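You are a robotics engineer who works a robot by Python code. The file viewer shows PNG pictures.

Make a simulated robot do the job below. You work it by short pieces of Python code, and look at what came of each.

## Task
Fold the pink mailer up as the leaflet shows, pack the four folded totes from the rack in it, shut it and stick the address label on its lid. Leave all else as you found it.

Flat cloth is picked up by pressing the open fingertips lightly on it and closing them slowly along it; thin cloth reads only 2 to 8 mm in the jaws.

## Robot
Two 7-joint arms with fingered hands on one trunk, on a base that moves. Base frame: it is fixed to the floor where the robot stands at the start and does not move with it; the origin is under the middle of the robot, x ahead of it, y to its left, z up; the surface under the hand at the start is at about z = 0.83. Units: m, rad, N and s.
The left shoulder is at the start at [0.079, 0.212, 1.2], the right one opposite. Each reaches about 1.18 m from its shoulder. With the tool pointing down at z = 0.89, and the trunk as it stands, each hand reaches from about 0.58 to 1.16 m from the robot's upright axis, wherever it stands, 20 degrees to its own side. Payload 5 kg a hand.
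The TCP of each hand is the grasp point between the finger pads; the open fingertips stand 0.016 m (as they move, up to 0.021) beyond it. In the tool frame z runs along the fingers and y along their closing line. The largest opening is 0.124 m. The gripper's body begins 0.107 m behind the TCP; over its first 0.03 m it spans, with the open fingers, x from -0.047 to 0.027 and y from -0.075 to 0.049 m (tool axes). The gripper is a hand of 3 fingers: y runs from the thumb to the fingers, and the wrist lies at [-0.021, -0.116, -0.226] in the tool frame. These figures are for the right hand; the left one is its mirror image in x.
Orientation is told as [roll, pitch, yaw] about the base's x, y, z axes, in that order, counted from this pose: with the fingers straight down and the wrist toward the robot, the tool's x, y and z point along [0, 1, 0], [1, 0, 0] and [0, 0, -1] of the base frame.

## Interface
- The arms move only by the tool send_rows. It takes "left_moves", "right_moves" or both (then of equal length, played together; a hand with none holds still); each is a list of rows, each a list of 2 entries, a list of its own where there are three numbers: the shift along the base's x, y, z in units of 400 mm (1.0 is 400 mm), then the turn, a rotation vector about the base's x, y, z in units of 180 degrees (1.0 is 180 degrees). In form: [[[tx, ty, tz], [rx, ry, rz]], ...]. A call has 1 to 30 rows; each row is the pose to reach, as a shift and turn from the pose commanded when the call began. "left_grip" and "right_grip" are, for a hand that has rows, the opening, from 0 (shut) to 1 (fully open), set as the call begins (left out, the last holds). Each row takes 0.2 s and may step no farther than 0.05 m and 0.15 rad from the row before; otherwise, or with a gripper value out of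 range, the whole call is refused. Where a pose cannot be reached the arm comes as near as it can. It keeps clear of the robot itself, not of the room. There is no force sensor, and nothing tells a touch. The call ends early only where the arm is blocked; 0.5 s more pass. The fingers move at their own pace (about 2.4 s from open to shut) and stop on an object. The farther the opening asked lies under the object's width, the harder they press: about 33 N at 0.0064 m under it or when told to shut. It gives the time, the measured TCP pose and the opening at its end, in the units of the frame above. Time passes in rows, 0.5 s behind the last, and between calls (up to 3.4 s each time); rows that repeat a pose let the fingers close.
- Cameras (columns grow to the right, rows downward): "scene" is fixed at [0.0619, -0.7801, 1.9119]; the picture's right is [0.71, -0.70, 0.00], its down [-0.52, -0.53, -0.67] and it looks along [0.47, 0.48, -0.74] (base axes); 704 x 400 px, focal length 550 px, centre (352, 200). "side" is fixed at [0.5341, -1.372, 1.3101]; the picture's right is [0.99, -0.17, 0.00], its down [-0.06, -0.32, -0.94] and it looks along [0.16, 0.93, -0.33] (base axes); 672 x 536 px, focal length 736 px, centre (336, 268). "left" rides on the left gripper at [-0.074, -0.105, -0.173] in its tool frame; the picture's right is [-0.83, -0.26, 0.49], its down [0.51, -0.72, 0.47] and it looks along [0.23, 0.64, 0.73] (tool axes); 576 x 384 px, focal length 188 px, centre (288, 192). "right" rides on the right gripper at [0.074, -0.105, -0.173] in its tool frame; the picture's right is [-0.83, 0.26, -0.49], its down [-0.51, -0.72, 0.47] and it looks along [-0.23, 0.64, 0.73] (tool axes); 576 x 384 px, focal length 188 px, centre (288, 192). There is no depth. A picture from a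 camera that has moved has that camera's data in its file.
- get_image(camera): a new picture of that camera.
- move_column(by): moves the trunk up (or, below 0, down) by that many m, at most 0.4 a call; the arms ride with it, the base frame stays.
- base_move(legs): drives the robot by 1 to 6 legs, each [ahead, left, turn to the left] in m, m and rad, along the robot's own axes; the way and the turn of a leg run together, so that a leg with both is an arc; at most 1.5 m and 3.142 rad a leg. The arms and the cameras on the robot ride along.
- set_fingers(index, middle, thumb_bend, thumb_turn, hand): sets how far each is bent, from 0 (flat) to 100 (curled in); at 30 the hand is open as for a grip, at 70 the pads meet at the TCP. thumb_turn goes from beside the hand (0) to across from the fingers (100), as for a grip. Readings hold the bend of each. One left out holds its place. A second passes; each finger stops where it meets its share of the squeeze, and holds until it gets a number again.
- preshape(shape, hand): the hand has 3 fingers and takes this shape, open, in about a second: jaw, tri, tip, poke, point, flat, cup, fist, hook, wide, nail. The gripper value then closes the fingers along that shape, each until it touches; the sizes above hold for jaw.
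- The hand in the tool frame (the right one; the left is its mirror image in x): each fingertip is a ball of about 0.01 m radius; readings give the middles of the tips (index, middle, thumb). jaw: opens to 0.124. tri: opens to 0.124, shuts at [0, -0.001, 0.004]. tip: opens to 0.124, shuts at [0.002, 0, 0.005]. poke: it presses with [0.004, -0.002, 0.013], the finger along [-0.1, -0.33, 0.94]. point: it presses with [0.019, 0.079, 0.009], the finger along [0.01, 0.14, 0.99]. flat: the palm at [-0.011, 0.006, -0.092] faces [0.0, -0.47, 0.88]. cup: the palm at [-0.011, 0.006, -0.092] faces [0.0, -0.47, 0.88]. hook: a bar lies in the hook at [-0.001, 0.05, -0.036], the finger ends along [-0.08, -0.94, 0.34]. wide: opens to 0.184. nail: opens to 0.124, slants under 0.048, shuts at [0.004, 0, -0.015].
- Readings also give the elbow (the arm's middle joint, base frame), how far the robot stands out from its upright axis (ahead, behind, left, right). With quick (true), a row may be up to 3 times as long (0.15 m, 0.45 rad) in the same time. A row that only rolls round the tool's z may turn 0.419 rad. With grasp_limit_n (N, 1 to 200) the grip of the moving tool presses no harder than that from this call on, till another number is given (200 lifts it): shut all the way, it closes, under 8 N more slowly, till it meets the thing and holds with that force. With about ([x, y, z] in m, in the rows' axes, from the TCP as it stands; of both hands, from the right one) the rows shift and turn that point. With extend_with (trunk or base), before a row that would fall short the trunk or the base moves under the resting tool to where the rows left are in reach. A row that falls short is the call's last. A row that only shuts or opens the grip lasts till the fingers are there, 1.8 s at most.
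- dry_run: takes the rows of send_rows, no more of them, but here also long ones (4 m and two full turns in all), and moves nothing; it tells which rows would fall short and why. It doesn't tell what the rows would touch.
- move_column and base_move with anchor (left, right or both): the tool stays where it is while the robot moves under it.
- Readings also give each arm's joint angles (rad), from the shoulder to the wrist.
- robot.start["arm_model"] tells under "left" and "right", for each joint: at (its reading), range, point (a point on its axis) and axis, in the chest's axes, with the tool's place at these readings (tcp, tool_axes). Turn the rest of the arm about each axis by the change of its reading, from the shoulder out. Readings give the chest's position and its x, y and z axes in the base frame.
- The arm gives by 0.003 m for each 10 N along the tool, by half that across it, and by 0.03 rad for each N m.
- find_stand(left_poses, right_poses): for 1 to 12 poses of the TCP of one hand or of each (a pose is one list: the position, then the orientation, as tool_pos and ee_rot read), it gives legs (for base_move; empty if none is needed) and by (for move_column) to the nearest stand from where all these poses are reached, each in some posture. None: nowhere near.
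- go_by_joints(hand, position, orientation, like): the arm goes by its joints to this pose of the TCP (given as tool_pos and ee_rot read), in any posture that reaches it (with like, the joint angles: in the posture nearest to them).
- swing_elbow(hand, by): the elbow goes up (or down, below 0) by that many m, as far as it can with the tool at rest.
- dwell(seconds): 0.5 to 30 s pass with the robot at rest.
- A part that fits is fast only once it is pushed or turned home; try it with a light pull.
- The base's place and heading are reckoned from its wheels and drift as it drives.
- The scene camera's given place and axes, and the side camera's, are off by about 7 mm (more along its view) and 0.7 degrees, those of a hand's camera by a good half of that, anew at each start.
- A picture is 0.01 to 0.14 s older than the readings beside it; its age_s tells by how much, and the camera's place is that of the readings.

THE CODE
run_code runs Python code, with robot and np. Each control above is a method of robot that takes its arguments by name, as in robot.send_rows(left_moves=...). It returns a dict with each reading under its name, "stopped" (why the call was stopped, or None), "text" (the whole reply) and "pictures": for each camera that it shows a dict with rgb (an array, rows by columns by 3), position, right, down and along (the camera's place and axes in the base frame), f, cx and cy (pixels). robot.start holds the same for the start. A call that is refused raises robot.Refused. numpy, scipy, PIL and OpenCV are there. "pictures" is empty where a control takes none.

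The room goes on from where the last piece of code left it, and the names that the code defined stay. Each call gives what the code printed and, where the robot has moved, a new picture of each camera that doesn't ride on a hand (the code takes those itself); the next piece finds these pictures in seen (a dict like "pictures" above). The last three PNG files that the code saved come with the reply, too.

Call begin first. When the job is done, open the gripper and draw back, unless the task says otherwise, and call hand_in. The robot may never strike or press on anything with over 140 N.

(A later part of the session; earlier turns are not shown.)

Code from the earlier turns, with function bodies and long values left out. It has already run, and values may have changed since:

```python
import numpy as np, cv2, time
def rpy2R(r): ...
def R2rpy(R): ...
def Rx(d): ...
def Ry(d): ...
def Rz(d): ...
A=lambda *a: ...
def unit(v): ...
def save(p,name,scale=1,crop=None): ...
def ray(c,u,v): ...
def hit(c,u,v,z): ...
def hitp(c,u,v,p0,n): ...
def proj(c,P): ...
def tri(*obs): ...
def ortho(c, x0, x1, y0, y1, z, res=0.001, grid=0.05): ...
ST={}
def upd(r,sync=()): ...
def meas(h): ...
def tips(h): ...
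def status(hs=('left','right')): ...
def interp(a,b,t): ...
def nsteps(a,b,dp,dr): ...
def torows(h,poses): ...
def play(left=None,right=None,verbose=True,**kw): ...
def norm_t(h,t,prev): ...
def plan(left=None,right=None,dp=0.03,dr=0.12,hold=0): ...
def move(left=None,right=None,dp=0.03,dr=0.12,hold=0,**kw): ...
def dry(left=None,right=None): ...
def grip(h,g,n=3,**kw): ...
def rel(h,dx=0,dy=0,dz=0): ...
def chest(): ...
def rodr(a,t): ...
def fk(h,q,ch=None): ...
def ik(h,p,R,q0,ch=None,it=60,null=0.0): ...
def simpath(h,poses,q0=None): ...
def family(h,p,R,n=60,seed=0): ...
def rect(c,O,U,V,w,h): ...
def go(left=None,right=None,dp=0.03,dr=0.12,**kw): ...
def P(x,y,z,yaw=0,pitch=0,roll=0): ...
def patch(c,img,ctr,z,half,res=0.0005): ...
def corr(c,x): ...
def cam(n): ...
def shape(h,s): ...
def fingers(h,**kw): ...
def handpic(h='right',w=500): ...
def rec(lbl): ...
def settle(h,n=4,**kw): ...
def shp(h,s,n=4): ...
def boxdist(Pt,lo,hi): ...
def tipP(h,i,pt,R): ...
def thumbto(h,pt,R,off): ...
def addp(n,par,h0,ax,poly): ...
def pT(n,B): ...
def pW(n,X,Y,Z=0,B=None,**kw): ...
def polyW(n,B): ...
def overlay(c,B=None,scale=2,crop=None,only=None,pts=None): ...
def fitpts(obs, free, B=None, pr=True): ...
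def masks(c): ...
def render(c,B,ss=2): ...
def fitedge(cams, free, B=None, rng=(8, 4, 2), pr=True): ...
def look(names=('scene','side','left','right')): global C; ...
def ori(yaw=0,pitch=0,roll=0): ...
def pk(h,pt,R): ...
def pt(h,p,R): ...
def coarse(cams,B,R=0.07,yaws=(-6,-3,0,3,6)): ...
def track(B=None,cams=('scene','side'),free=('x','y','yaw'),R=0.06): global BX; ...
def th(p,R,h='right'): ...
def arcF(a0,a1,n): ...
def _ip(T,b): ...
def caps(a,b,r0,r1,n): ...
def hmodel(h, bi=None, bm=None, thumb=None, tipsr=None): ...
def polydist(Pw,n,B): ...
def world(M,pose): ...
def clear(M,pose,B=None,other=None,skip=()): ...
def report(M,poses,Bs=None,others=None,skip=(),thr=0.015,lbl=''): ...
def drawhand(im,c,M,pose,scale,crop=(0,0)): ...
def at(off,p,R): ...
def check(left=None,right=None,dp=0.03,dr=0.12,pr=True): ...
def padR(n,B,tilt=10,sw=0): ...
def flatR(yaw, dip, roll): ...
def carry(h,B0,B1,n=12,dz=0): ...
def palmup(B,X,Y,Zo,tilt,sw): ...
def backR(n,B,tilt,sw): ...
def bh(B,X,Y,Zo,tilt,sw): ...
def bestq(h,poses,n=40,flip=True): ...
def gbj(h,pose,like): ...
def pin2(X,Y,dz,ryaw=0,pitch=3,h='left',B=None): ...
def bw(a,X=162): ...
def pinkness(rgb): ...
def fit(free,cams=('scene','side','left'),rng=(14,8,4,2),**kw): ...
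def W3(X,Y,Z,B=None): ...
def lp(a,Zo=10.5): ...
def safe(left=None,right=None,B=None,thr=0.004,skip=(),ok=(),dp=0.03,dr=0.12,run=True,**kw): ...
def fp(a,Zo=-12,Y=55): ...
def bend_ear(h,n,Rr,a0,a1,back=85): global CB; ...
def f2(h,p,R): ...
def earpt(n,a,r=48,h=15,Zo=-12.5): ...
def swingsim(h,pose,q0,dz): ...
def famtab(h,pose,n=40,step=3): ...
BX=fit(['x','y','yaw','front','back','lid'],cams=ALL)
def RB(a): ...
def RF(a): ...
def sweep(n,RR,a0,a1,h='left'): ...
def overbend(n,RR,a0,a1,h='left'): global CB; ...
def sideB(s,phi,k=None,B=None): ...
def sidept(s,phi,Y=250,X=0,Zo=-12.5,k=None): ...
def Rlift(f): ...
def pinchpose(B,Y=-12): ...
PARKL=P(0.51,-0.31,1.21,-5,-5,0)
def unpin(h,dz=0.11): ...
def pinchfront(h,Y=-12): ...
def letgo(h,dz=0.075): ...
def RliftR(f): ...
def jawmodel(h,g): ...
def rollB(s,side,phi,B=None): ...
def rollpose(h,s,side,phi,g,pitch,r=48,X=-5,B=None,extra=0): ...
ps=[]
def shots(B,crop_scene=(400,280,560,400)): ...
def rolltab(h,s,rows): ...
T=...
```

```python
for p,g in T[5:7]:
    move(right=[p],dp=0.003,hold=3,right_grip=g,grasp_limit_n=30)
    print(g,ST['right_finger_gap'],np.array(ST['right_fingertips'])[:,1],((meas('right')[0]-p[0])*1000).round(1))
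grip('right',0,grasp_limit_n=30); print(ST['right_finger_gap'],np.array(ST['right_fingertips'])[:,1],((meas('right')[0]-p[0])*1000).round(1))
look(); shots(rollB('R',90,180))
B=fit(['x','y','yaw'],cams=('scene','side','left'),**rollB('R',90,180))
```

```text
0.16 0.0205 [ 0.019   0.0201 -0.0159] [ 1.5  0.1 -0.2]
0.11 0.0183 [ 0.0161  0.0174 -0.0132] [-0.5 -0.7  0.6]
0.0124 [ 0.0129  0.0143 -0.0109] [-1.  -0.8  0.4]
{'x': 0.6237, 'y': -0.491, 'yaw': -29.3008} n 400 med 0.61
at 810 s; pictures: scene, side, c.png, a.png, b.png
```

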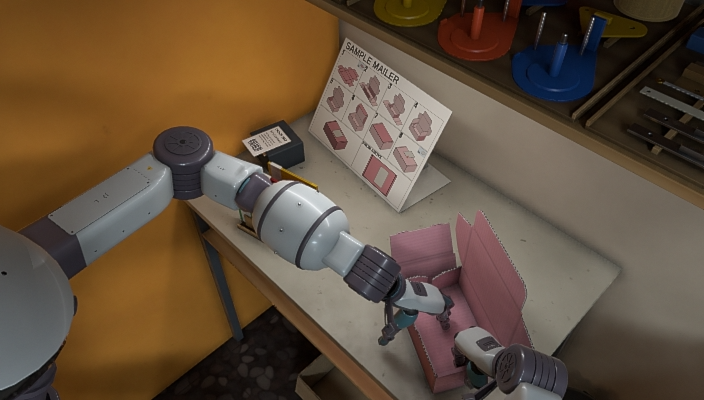

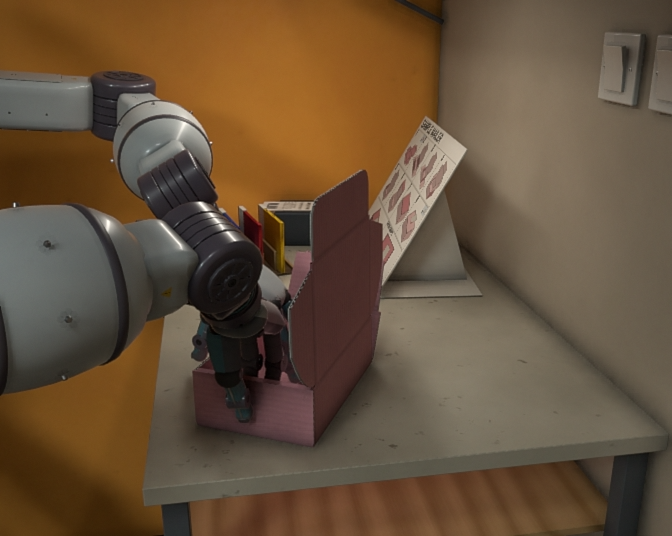

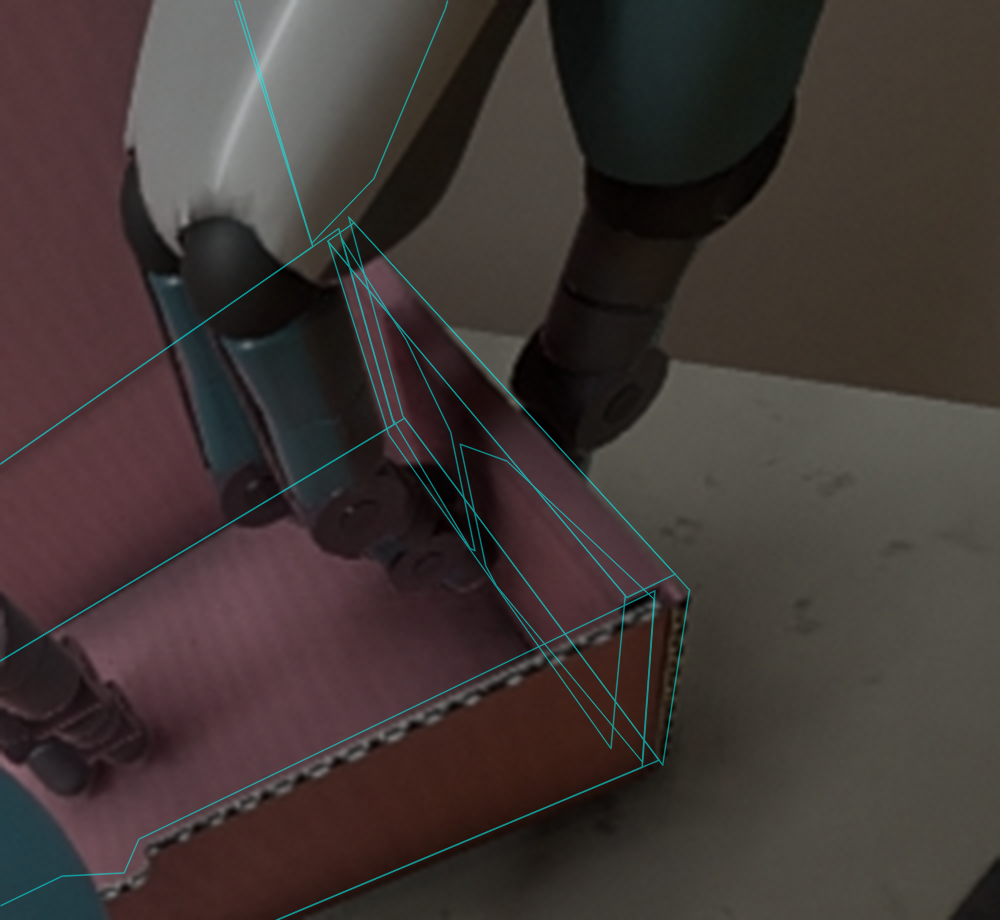

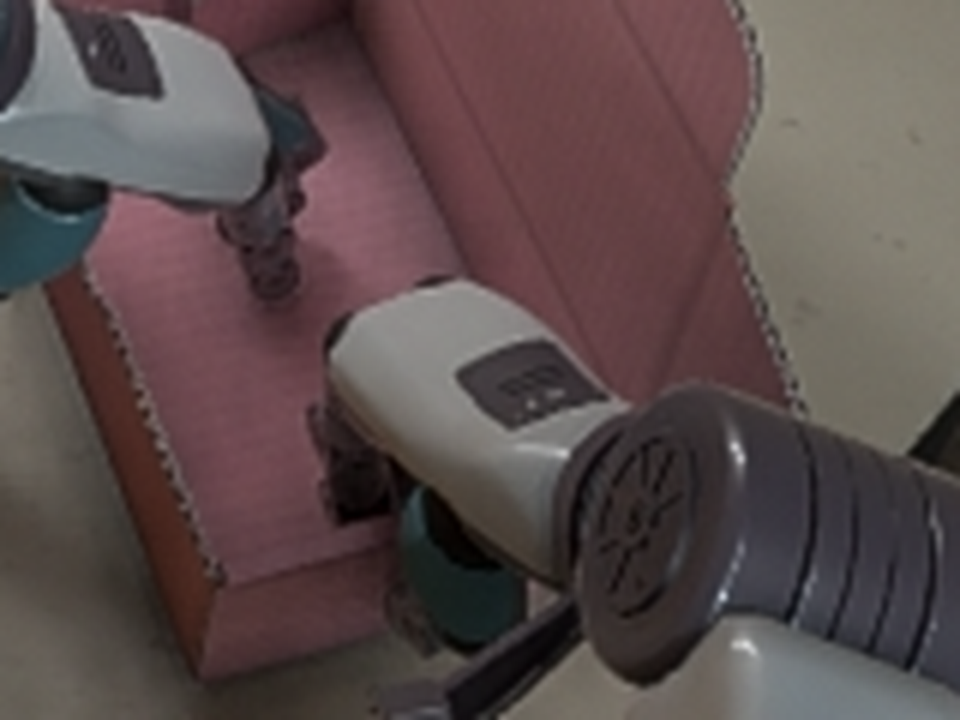

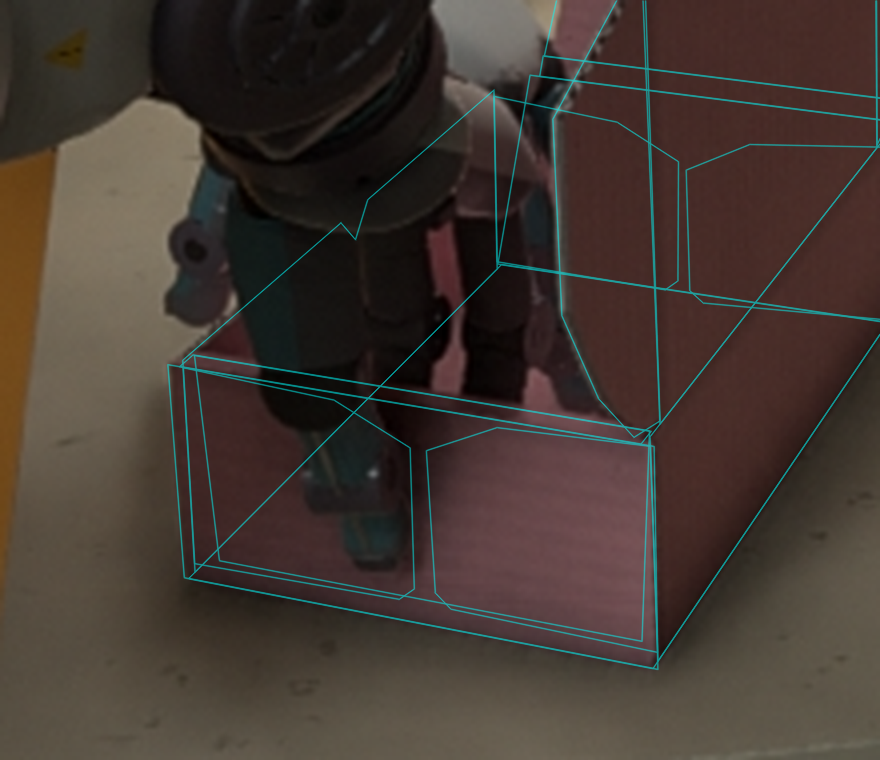

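```python
grip('right',0.2); grip('right',0.55)
look(); shots(rollB('R',90,180))
save(C['left'],'c',5,(280,30,460,210))
```

```text
at 817 s; pictures: scene, side, a.png, b.png, c.png
```

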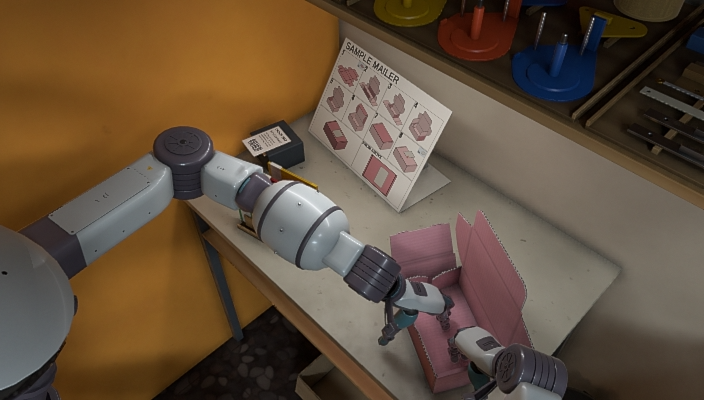

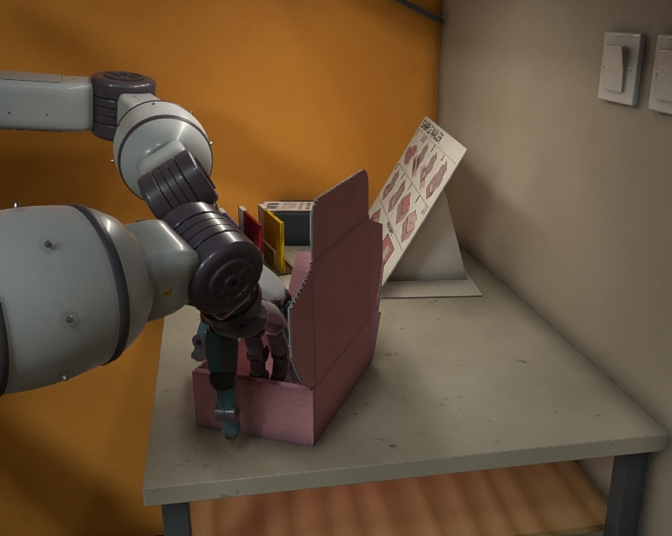

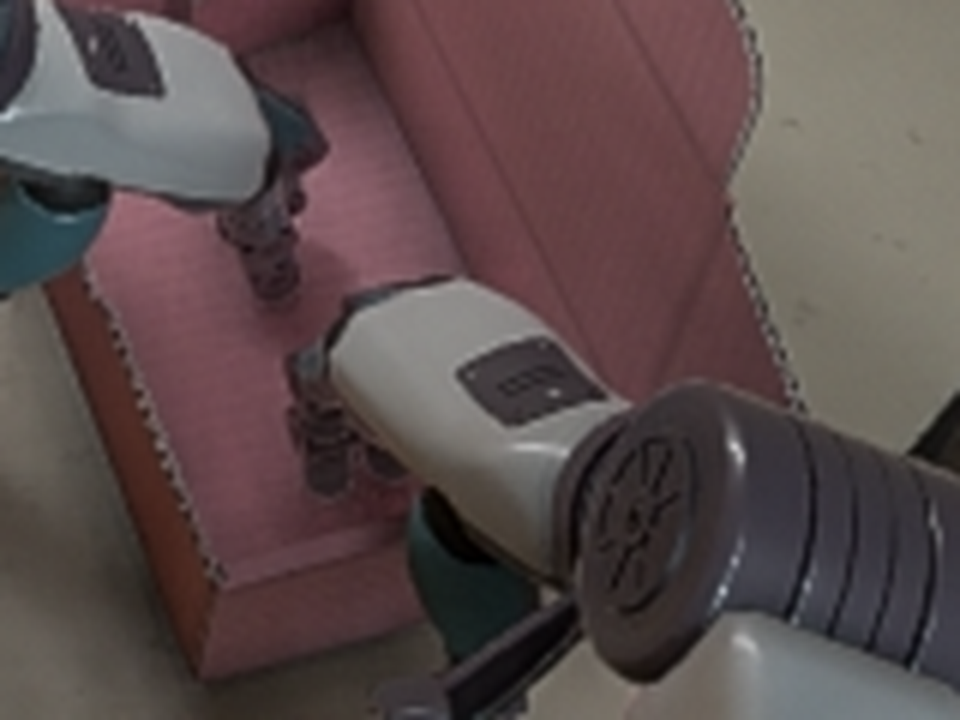

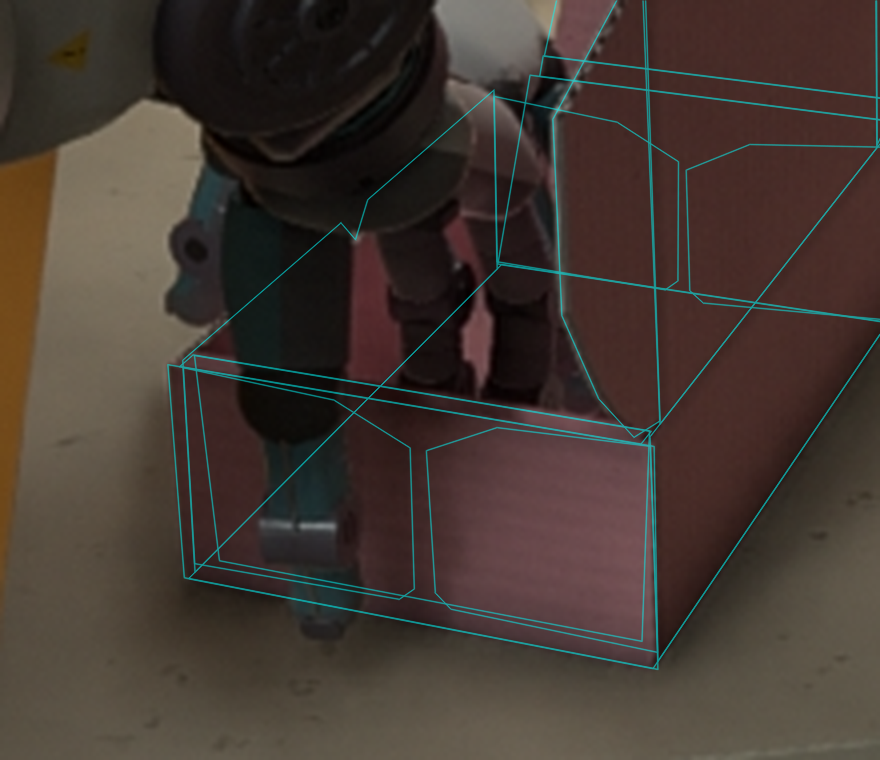

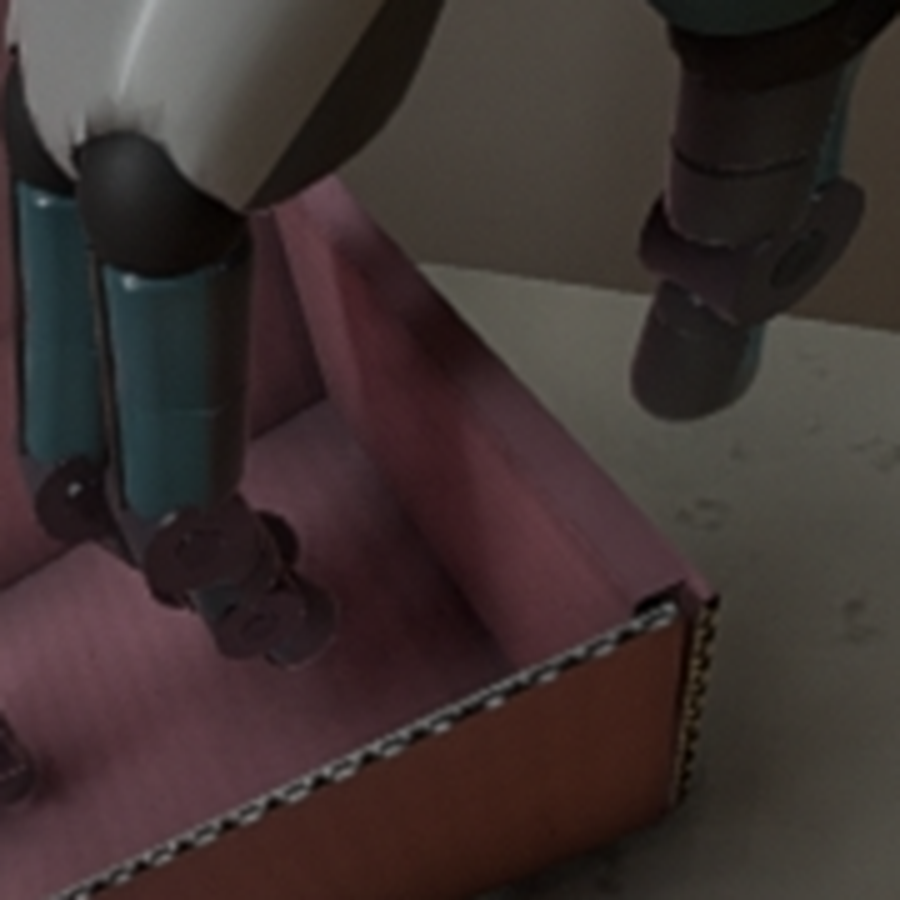

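```python
BX.update(sideR=90,stripR=90,innerR=90)
grip('right',0.55,n=1,grasp_limit_n=200)
go(right=rel('right',0,0,0.075),dp=0.015)
go(right=[(W3(-40,-220,170),ori(BX['yaw']+80,0))])
unpin('left',0.12)
look()
B=fit(['x','y','yaw','front','back','lid','sideR','sideL'],cams=('scene','side','left','right'),rng=(8,4,2))
save(overlay(C['left'],B,scale=3,crop=(200,50,520,300)),'c'); save(C['left'],'a',3,(200,50,520,300)); save(overlay(C['right'],B,scale=3,crop=(150,50,450,280)),'b')
```

```text
{'x': 0.6225, 'y': -0.4921, 'yaw': -29.3921, 'front': 92.1988, 'back': 91.5573, 'lid': -0.6675, 'sideR': 90.4321, 'sideL': 57.4274} n 637 med 0.32
at 828 s; pictures: scene, side, c.png, a.png, b.png
```

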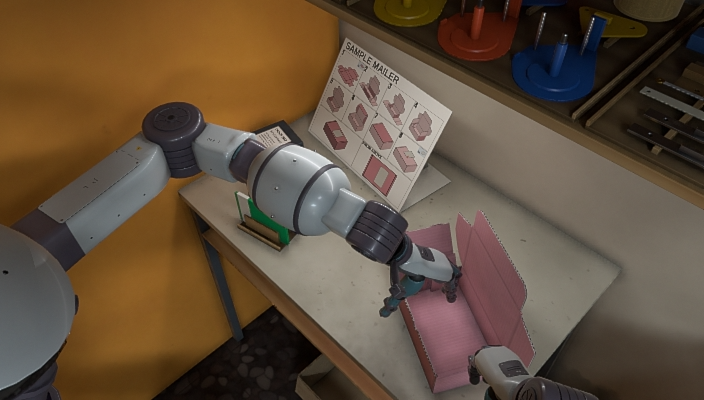

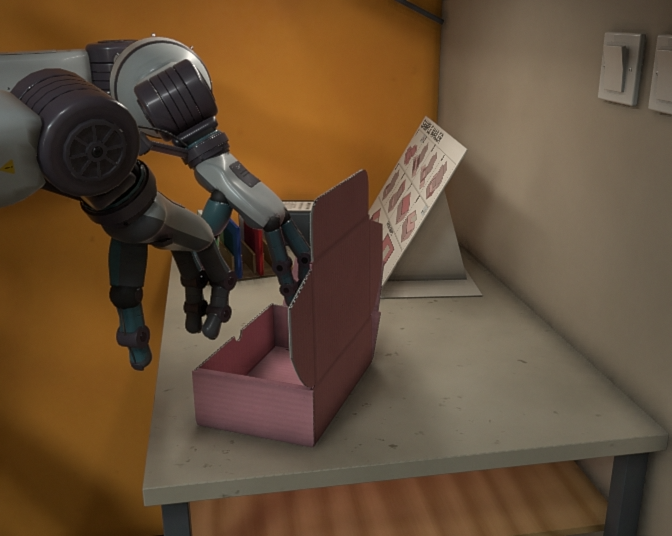

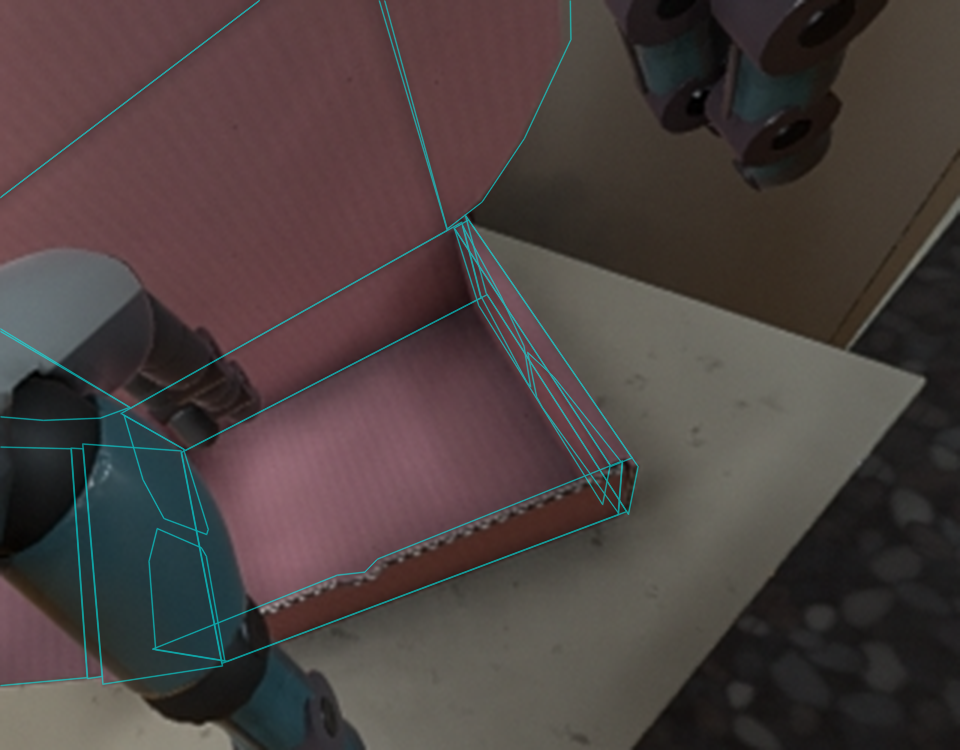

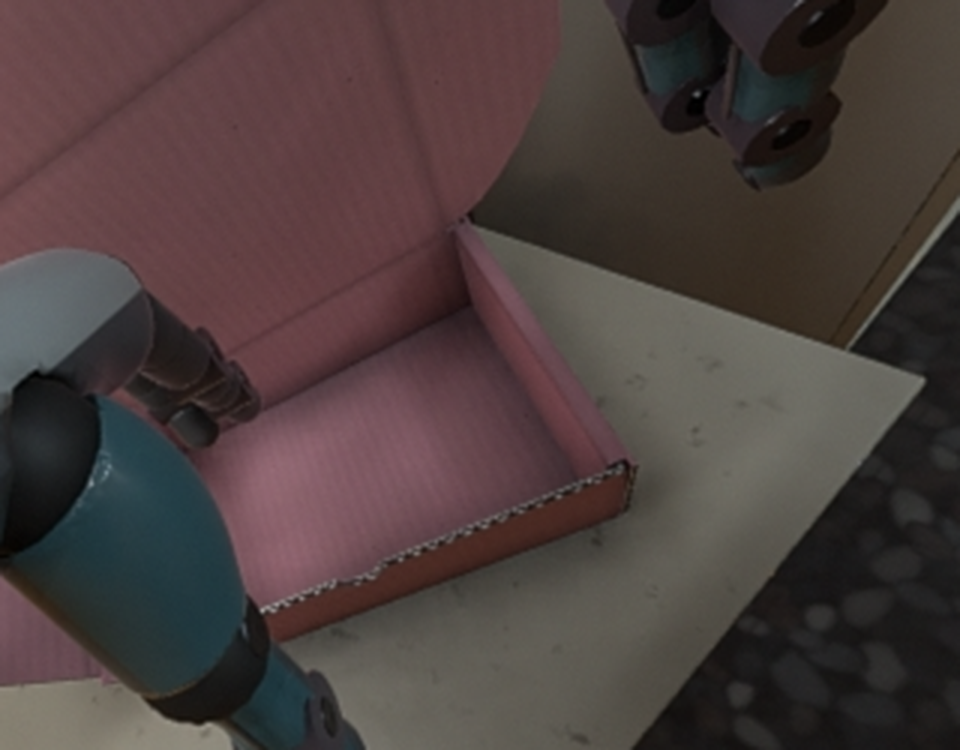

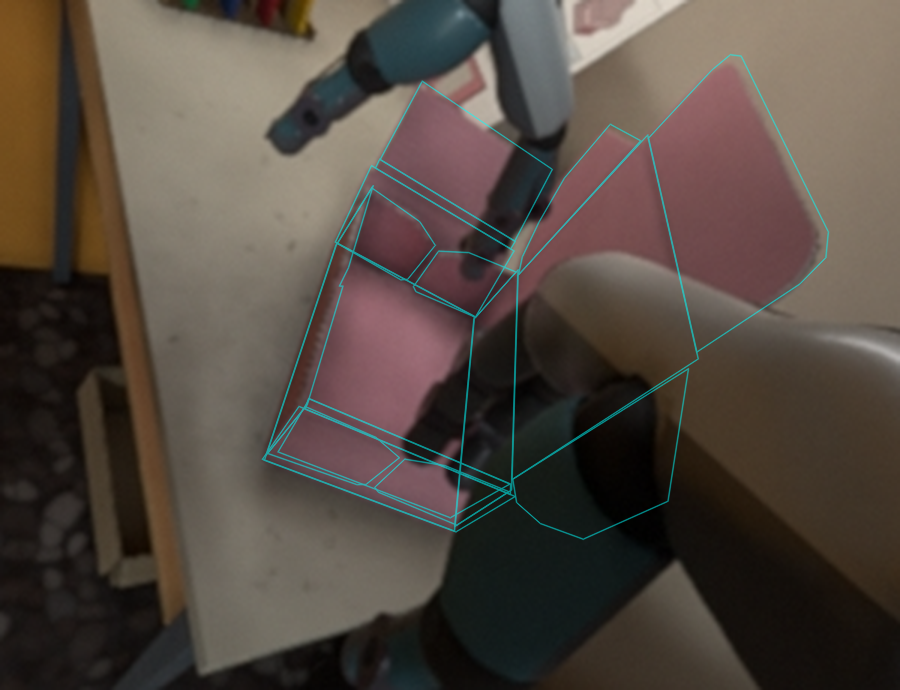

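```python
BX.update(x=0.623,y=-0.492,yaw=-29.35,front=90,back=90.5,lid=0,sideL=60)
safe(left=[(meas('left')[0]+A(-0.03,0.02,0.08),meas('left')[1]),PARKL])
safe(right=[(W3(-100,-130,170),ori(BX['yaw']+40,0))])
pinchfront('right')
B1=dict(BX,x=0.64,y=-0.495,yaw=76)
go(right=carry('right',BX,B1,n=18),dp=0.012,dr=0.08,hold=1)
BX.update(B1)
letgo('right',0.08); grip('right',1)
look()
B=fit(['x','y','yaw','front','back','lid','sideL'],cams=('scene','side','left'))
save(overlay(C['scene'],B,scale=3,crop=(300,180,600,400)),'a'); save(overlay(C['side'],B,scale=2),'b'); save(overlay(C['left'],B,scale=3,crop=(250,80,550,350)),'c')
```

```text
left all clear
right all clear
right all clear
right all clear
{'x': 0.6443, 'y': -0.4983, 'yaw': 70.8738, 'front': 93.6516, 'back': 88.0351, 'lid': 3.7593, 'sideL': 58.5816} n 629 med 0.49
at 860 s; pictures: scene, side, a.png, b.png, c.png
```

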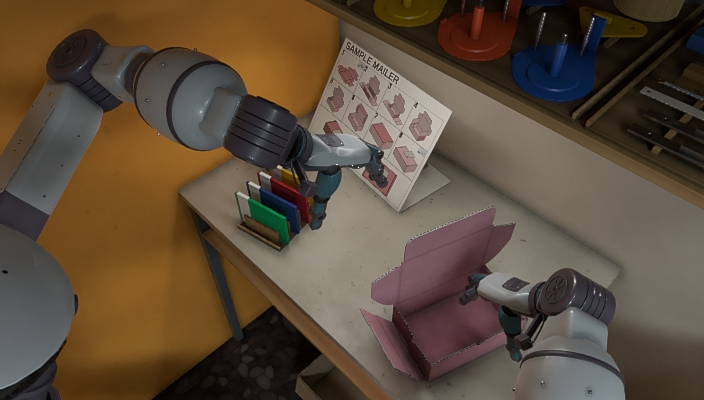

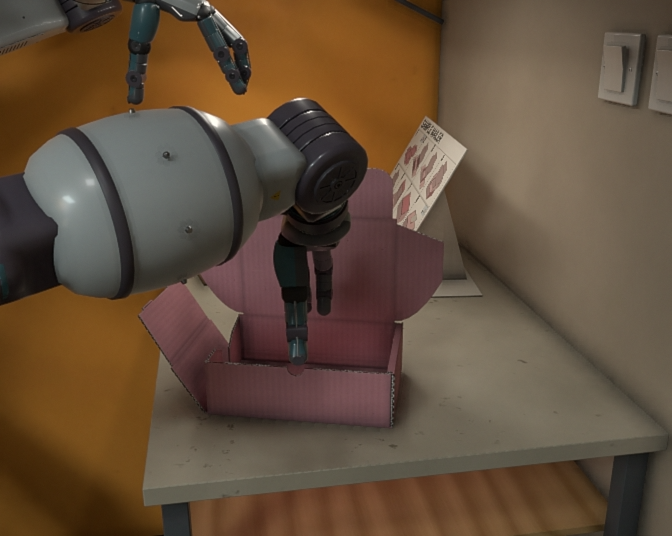

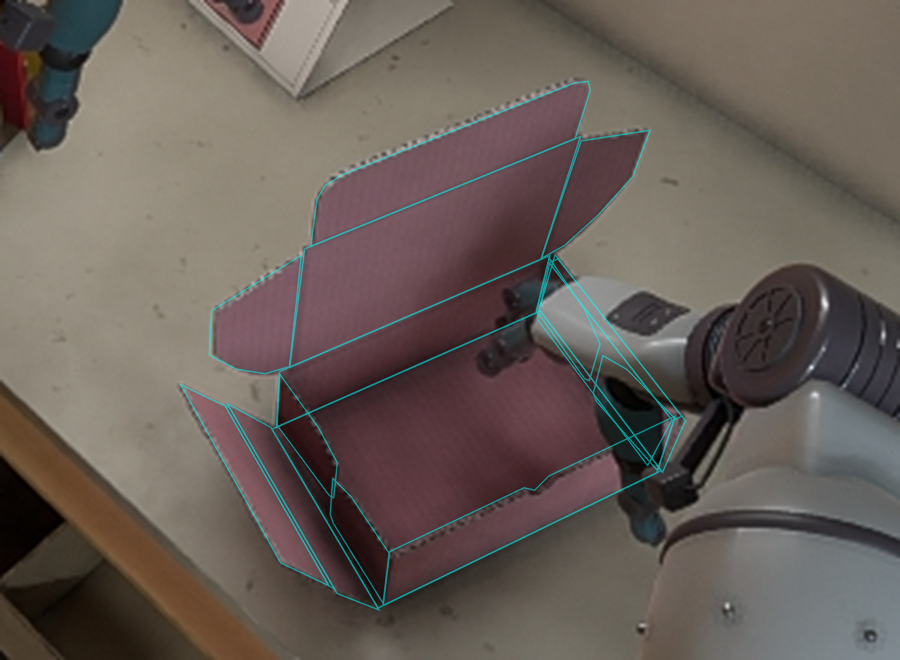

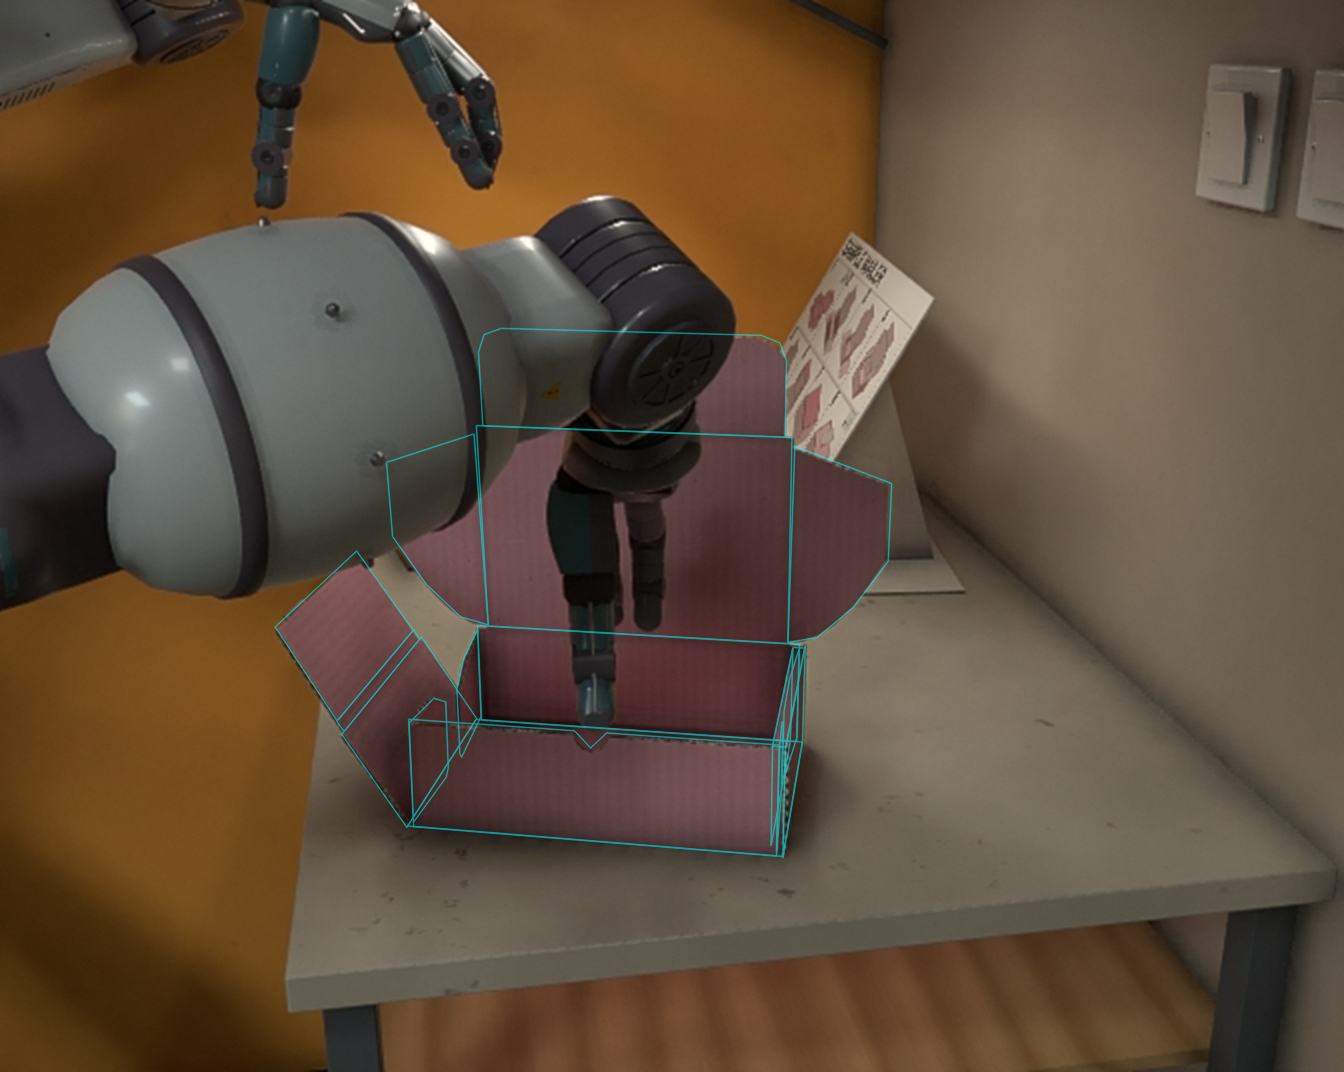

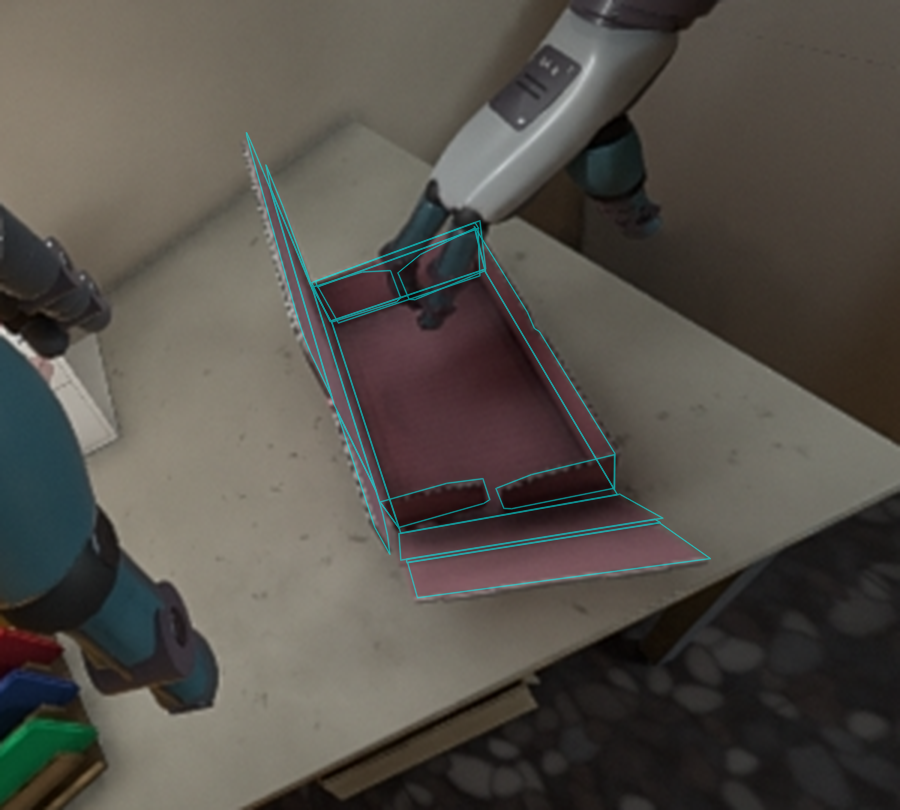

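```python
BX.update(x=B['x'],y=B['y'],yaw=B['yaw'],front=91,back=90,lid=1,sideL=59)
safe(right=[pin2(0,-25,0.11,3,7,'right'),pin2(0,-25,0.008,3,7,'right')])
move(right=pin2(0,-25,-0.007,3,7,'right'),dp=0.005,hold=1)
grip('left',0.55)
look(); B=fit(['x','y','yaw'],cams=('scene','side','left')); BX.update(B)
seqL=[(59,0,-20,52),(67,8,-22,52),(75,12,-25,52),(83,16,-28,52),(91,20,-28,52),(91,35,-26,50),(91,50,-24,48),(91,65,-21,48),(91,80,-18,48),(91,95,-14,48),(91,110,-10,48),(91,122,-5,48),(91,135,0,48)]
TL=rolltab('left','L',[(a,b,0.55,c,d) for a,b,c,d in seqL]); ps=[p for p,g in TL]
p0=rollpose('left','L',59,0,0.55,-15,52,extra=-12)[0]
app=[(W3(-10,230,290),ori(BX['yaw']-85,-5)),(p0[0]+A(0,0,0.09),ori(BX['yaw']-85,-5)),p0]
print(check(left=app+ps))
Q,E,W,err=simpath('left',plan(app+ps,None,0.03,0.12)['left'])
for q,e,w,er in list(zip(Q,E,W,err))[::2]: print(q.round(2),e.round(2),w.round(2),np.round(er,4))
```

```text
right base 7(mtip@10); table 9(mtip@10)
{'x': 0.648, 'y': -0.4907, 'yaw': 70.7298} n 584 med 0.44
59 0 0.55 m2 -38.5 tcp s,z -144.0 84.0 thumb -185.0 66.0 | 
67 8 0.55 m2 -29.0 tcp s,z -115.0 106.0 thumb -155.0 86.0 | 
75 12 0.55 m2 -23.0 tcp s,z -87.0 115.0 thumb -127.0 94.0 | 
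83 16 0.55 m2 -16.5 tcp s,z -58.0 118.0 thumb -96.0 95.0 | 
91 20 0.55 mtip -12.5 tcp s,z -31.0 118.0 thumb -69.0 94.0 | 
91 35 0.55 mtip -12.5 tcp s,z -18.0 114.0 thumb -57.0 92.0 | 
91 50 0.55 mtip -12.5 tcp s,z -8.0 107.0 thumb -47.0 86.0 | 
91 65 0.55 mtip -12.5 tcp s,z 2.0 100.0 thumb -39.0 81.0 | 
91 80 0.55 mtip -12.5 tcp s,z 9.0 90.0 thumb -32.0 74.0 | 
91 95 0.55 mtip -12.0 tcp s,z 13.0 80.0 thumb -30.0 66.0 | sideL 18(ttip); stripL 19(ttip)
91 110 0.55 mtip -12.5 tcp s,z 13.0 69.0 thumb -30.0 59.0 | sideL 18(ttip)
91 122 0.55 mtip -12.0 tcp s,z 11.0 62.0 thumb -33.0 55.0 | 
91 135 0.55 mtip -12.5 tcp s,z 7.0 55.0 thumb -37.0 52.0 | 
left maxerr 0.0000 qend [ 2.15  0.27 -1.82  1.81  0.91 -1.16  1.42] margin [0.55 0.67 0.69 0.16 1.63 0.42 1.2 ] 
   elbow min [0.33 0.02 1.19] max [0.39 0.14 1.34] wrist end [ 0.44 -0.4   1.11] rack 0.171 table 0.190 shelf 0.170
True
[ 2.41  0.53 -1.44  2.05  1.23 -1.58  1.39] [0.33 0.14 1.34] [ 0.36 -0.29  1.41] 0.0
[ 2.39  0.47 -1.46  2.09  1.19 -1.57  1.45] [0.34 0.12 1.33] [ 0.34 -0.32  1.38] 0.0
[ 2.36  0.4  -1.48  2.13  1.16 -1.56  1.51] [0.36 0.09 1.32] [ 0.31 -0.35  1.35] 0.0
[ 2.33  0.37 -1.52  2.17  1.1  -1.56  1.57] [0.37 0.07 1.31] [ 0.29 -0.37  1.31] 0.0
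[ 2.28  0.37 -1.57  2.24  1.01 -1.56  1.64] [0.37 0.07 1.28] [ 0.28 -0.36  1.26] 0.0
[ 2.22  0.37 -1.64  2.3   0.92 -1.56  1.71] [0.37 0.07 1.26] [ 0.26 -0.35  1.22] 0.0
[ 2.14  0.38 -1.78  2.35  0.63 -1.53  1.76] [0.38 0.08 1.22] [ 0.24 -0.34  1.14] 0.0
[ 2.1   0.38 -1.87  2.35  0.37 -1.53  1.8 ] [0.38 0.07 1.19] [ 0.23 -0.33  1.09] 0.0
[ 2.12  0.38 -1.85  2.31  0.38 -1.5   1.78] [0.38 0.07 1.2 ] [ 0.25 -0.34  1.1 ] 0.0
[ 2.13  0.36 -1.86  2.21  0.27 -1.43  1.77] [0.38 0.07 1.2 ] [ 0.29 -0.35  1.1 ] 0.0
[ 2.13  0.35 -1.85  2.11  0.33 -1.34  1.73] [0.38 0.06 1.21] [ 0.33 -0.37  1.1 ] 0.0
[ 2.14  0.33 -1.84  2.02  0.44 -1.27  1.67] [0.38 0.05 1.21] [ 0.36 -0.38  1.1 ] 0.0
[ 2.14  0.3  -1.83  1.94  0.59 -1.21  1.6 ] [0.39 0.04 1.21] [ 0.39 -0.39  1.1 ] 0.0
[ 2.15  0.28 -1.82  1.86  0.79 -1.17  1.49] [0.39 0.03 1.22] [ 0.42 -0.4   1.11] 0.0
at 869 s; pictures: scene, side
```

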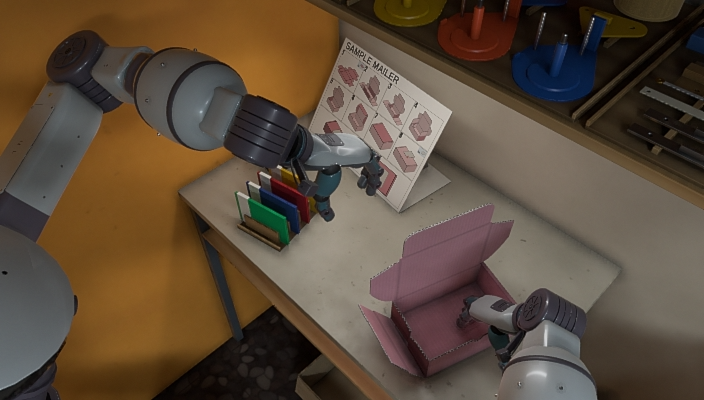

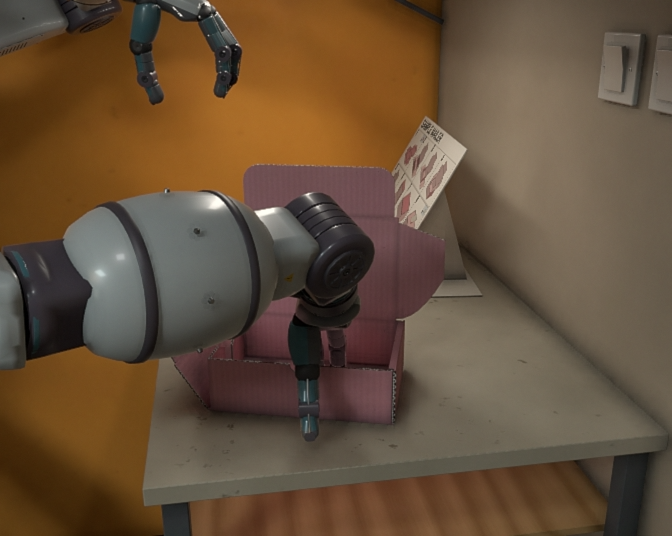

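```python
safe(left=app,dp=0.025)
go(left=ps[:3],dp=0.007,hold=1)
look(); B=fit(['x','y','yaw'],cams=('scene','side'),**rollB('L',75,12))
go(left=ps[3:6],dp=0.006,hold=1)
status(); print(ST['left_fingertips'])
look()
def shotsL(B):
    save(overlay(C['right'],B,scale=4,crop=(76,0,326,230)),'c'); save(overlay(C['scene'],B,scale=6,crop=(350,260,520,400)),'a')
shotsL(rollB('L',91,35))
```

```text
left innerL 9(m2@31)
{'x': 0.6469, 'y': -0.4946, 'yaw': 71.4099} n 335 med 0.4
left p [ 0.5124 -0.452   0.9472] rpy [ -0.1 -26.2 -19. ] err mm [-3.4  1.   1.4] deg [-0.2 -0.2  0.3] gap 0.0673 bend [49.0, 48.0, 49.0, 100.0]
    q [2.136, 0.351, -1.838, 2.117, 0.333, -1.353, 1.73] elbow [0.3827, 0.0602, 1.2014]
right p [ 0.6474 -0.5736  0.8542] rpy [-0.6  5.3 73.6] err mm [ 2.2 -0.4  6.4] deg [ 1.5 -1.  -0.2] gap 0.1222 bend [30.0, 30.0, 30.0, 97.0]
    q [1.81, 0.897, -1.346, 1.401, 1.815, -1.159, -0.899] elbow [0.2345, -0.8436, 1.1126]
[[-0.0074, 0.0422, 0.0048], [0.0156, 0.0443, 0.0049], [0.0002, -0.0443, 0.002]]
at 882 s; pictures: scene, side, c.png, a.png
```

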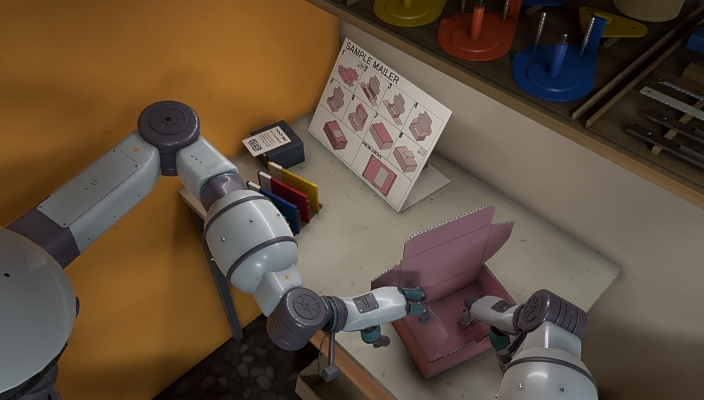

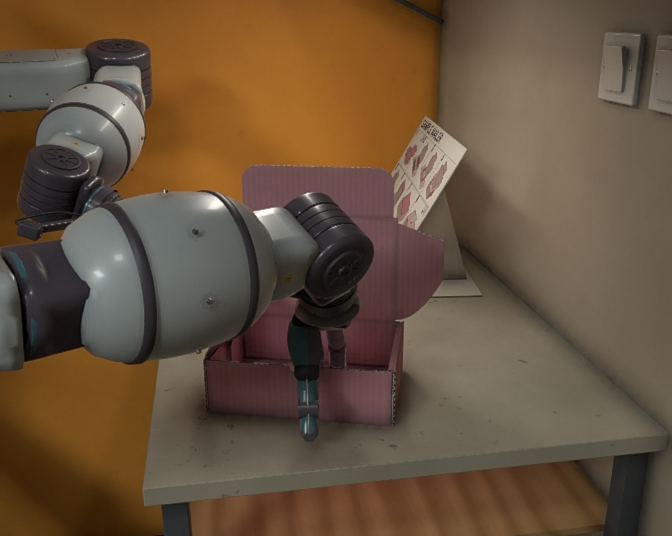

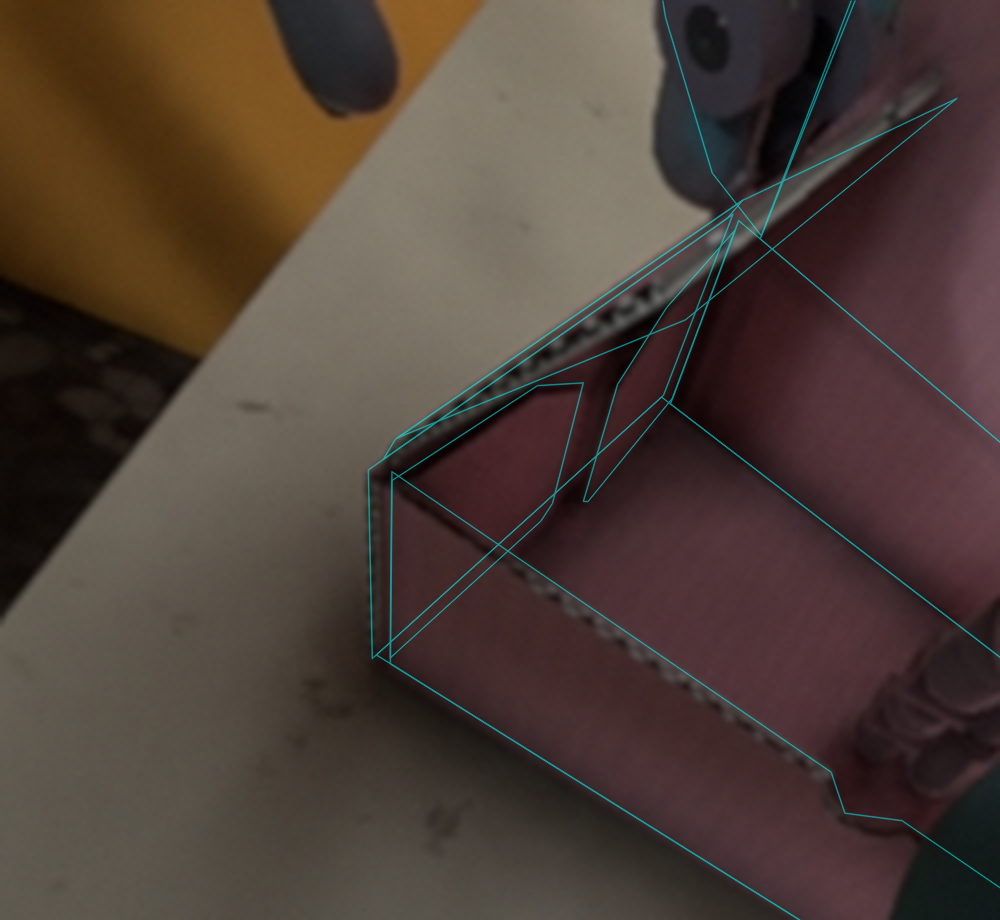

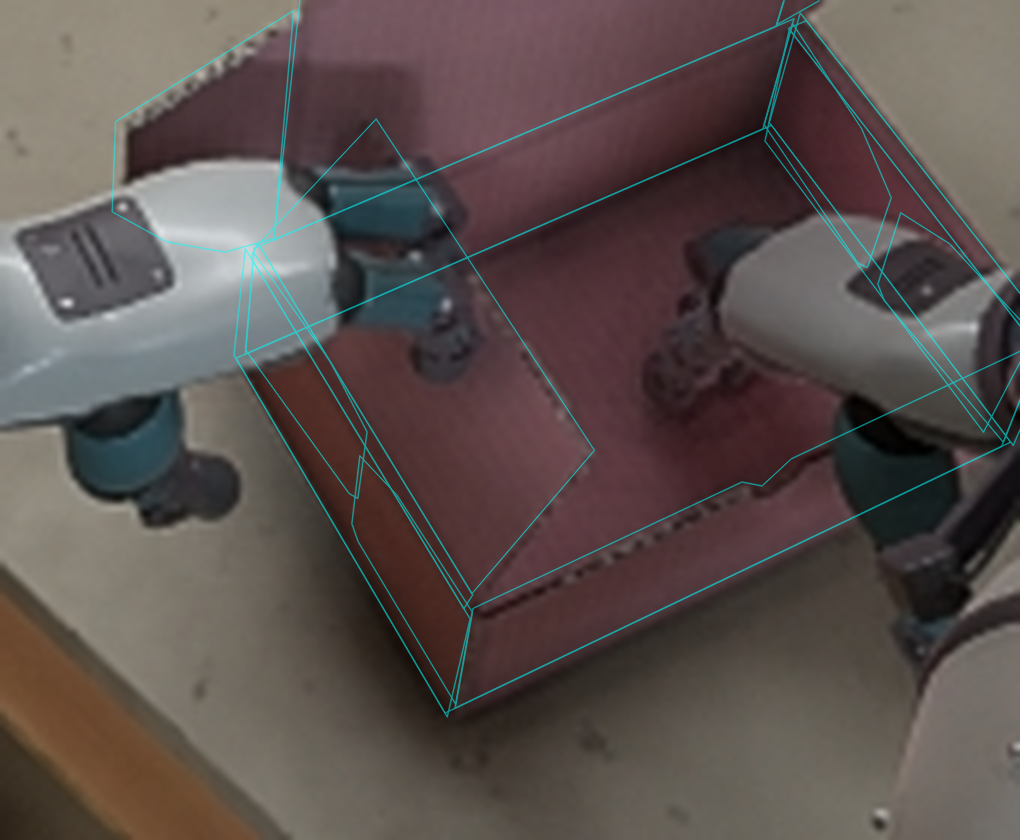

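```python
B=fit(['x','y','yaw'],cams=('scene','side','right'),rng=(6,3,2),**rollB('L',91,30)); BX.update({k:B[k] for k in('x','y','yaw')},front=90)
TL=[(rollpose('left','L',a,b,0.55,c,d)[0],0.55) for a,b,c,d in seqL]; ps=[p for p,g in TL]
go(left=ps[6:9],dp=0.006,hold=1)
look(); save(overlay(C['right'],rollB('L',91,80),scale=4,crop=(76,0,326,230)),'b')
go(left=ps[9:11],dp=0.005,hold=1)
status(); print(ST['left_fingertips'])
look(); shotsL(rollB('L',91,110))
```

```text
{'x': 0.6473, 'y': -0.4942, 'yaw': 71.4212} n 405 med 0.47
left p [ 0.5437 -0.4682  0.9032] rpy [  0.2 -10.  -18.6] err mm [-1.  -0.   1.9] deg [ 0.2 -0.  -0. ] gap 0.0684 bend [48.0, 47.0, 49.0, 100.0]
    q [2.136, 0.286, -1.808, 1.899, 0.682, -1.215, 1.548] elbow [0.3916, 0.0343, 1.2056]
right p [ 0.6475 -0.5736  0.8541] rpy [-0.6  5.3 73.6] err mm [ 2.3 -0.4  6.3] deg [ 1.5 -1.  -0.2] gap 0.1222 bend [30.0, 30.0, 30.0, 97.0]
    q [1.81, 0.897, -1.346, 1.401, 1.815, -1.159, -0.897] elbow [0.2346, -0.8437, 1.1078]
[[-0.0081, 0.0444, 0.0051], [0.015, 0.0445, 0.0054], [0.0002, -0.0443, 0.002]]
at 886 s; pictures: scene, side, b.png, c.png, a.png
```

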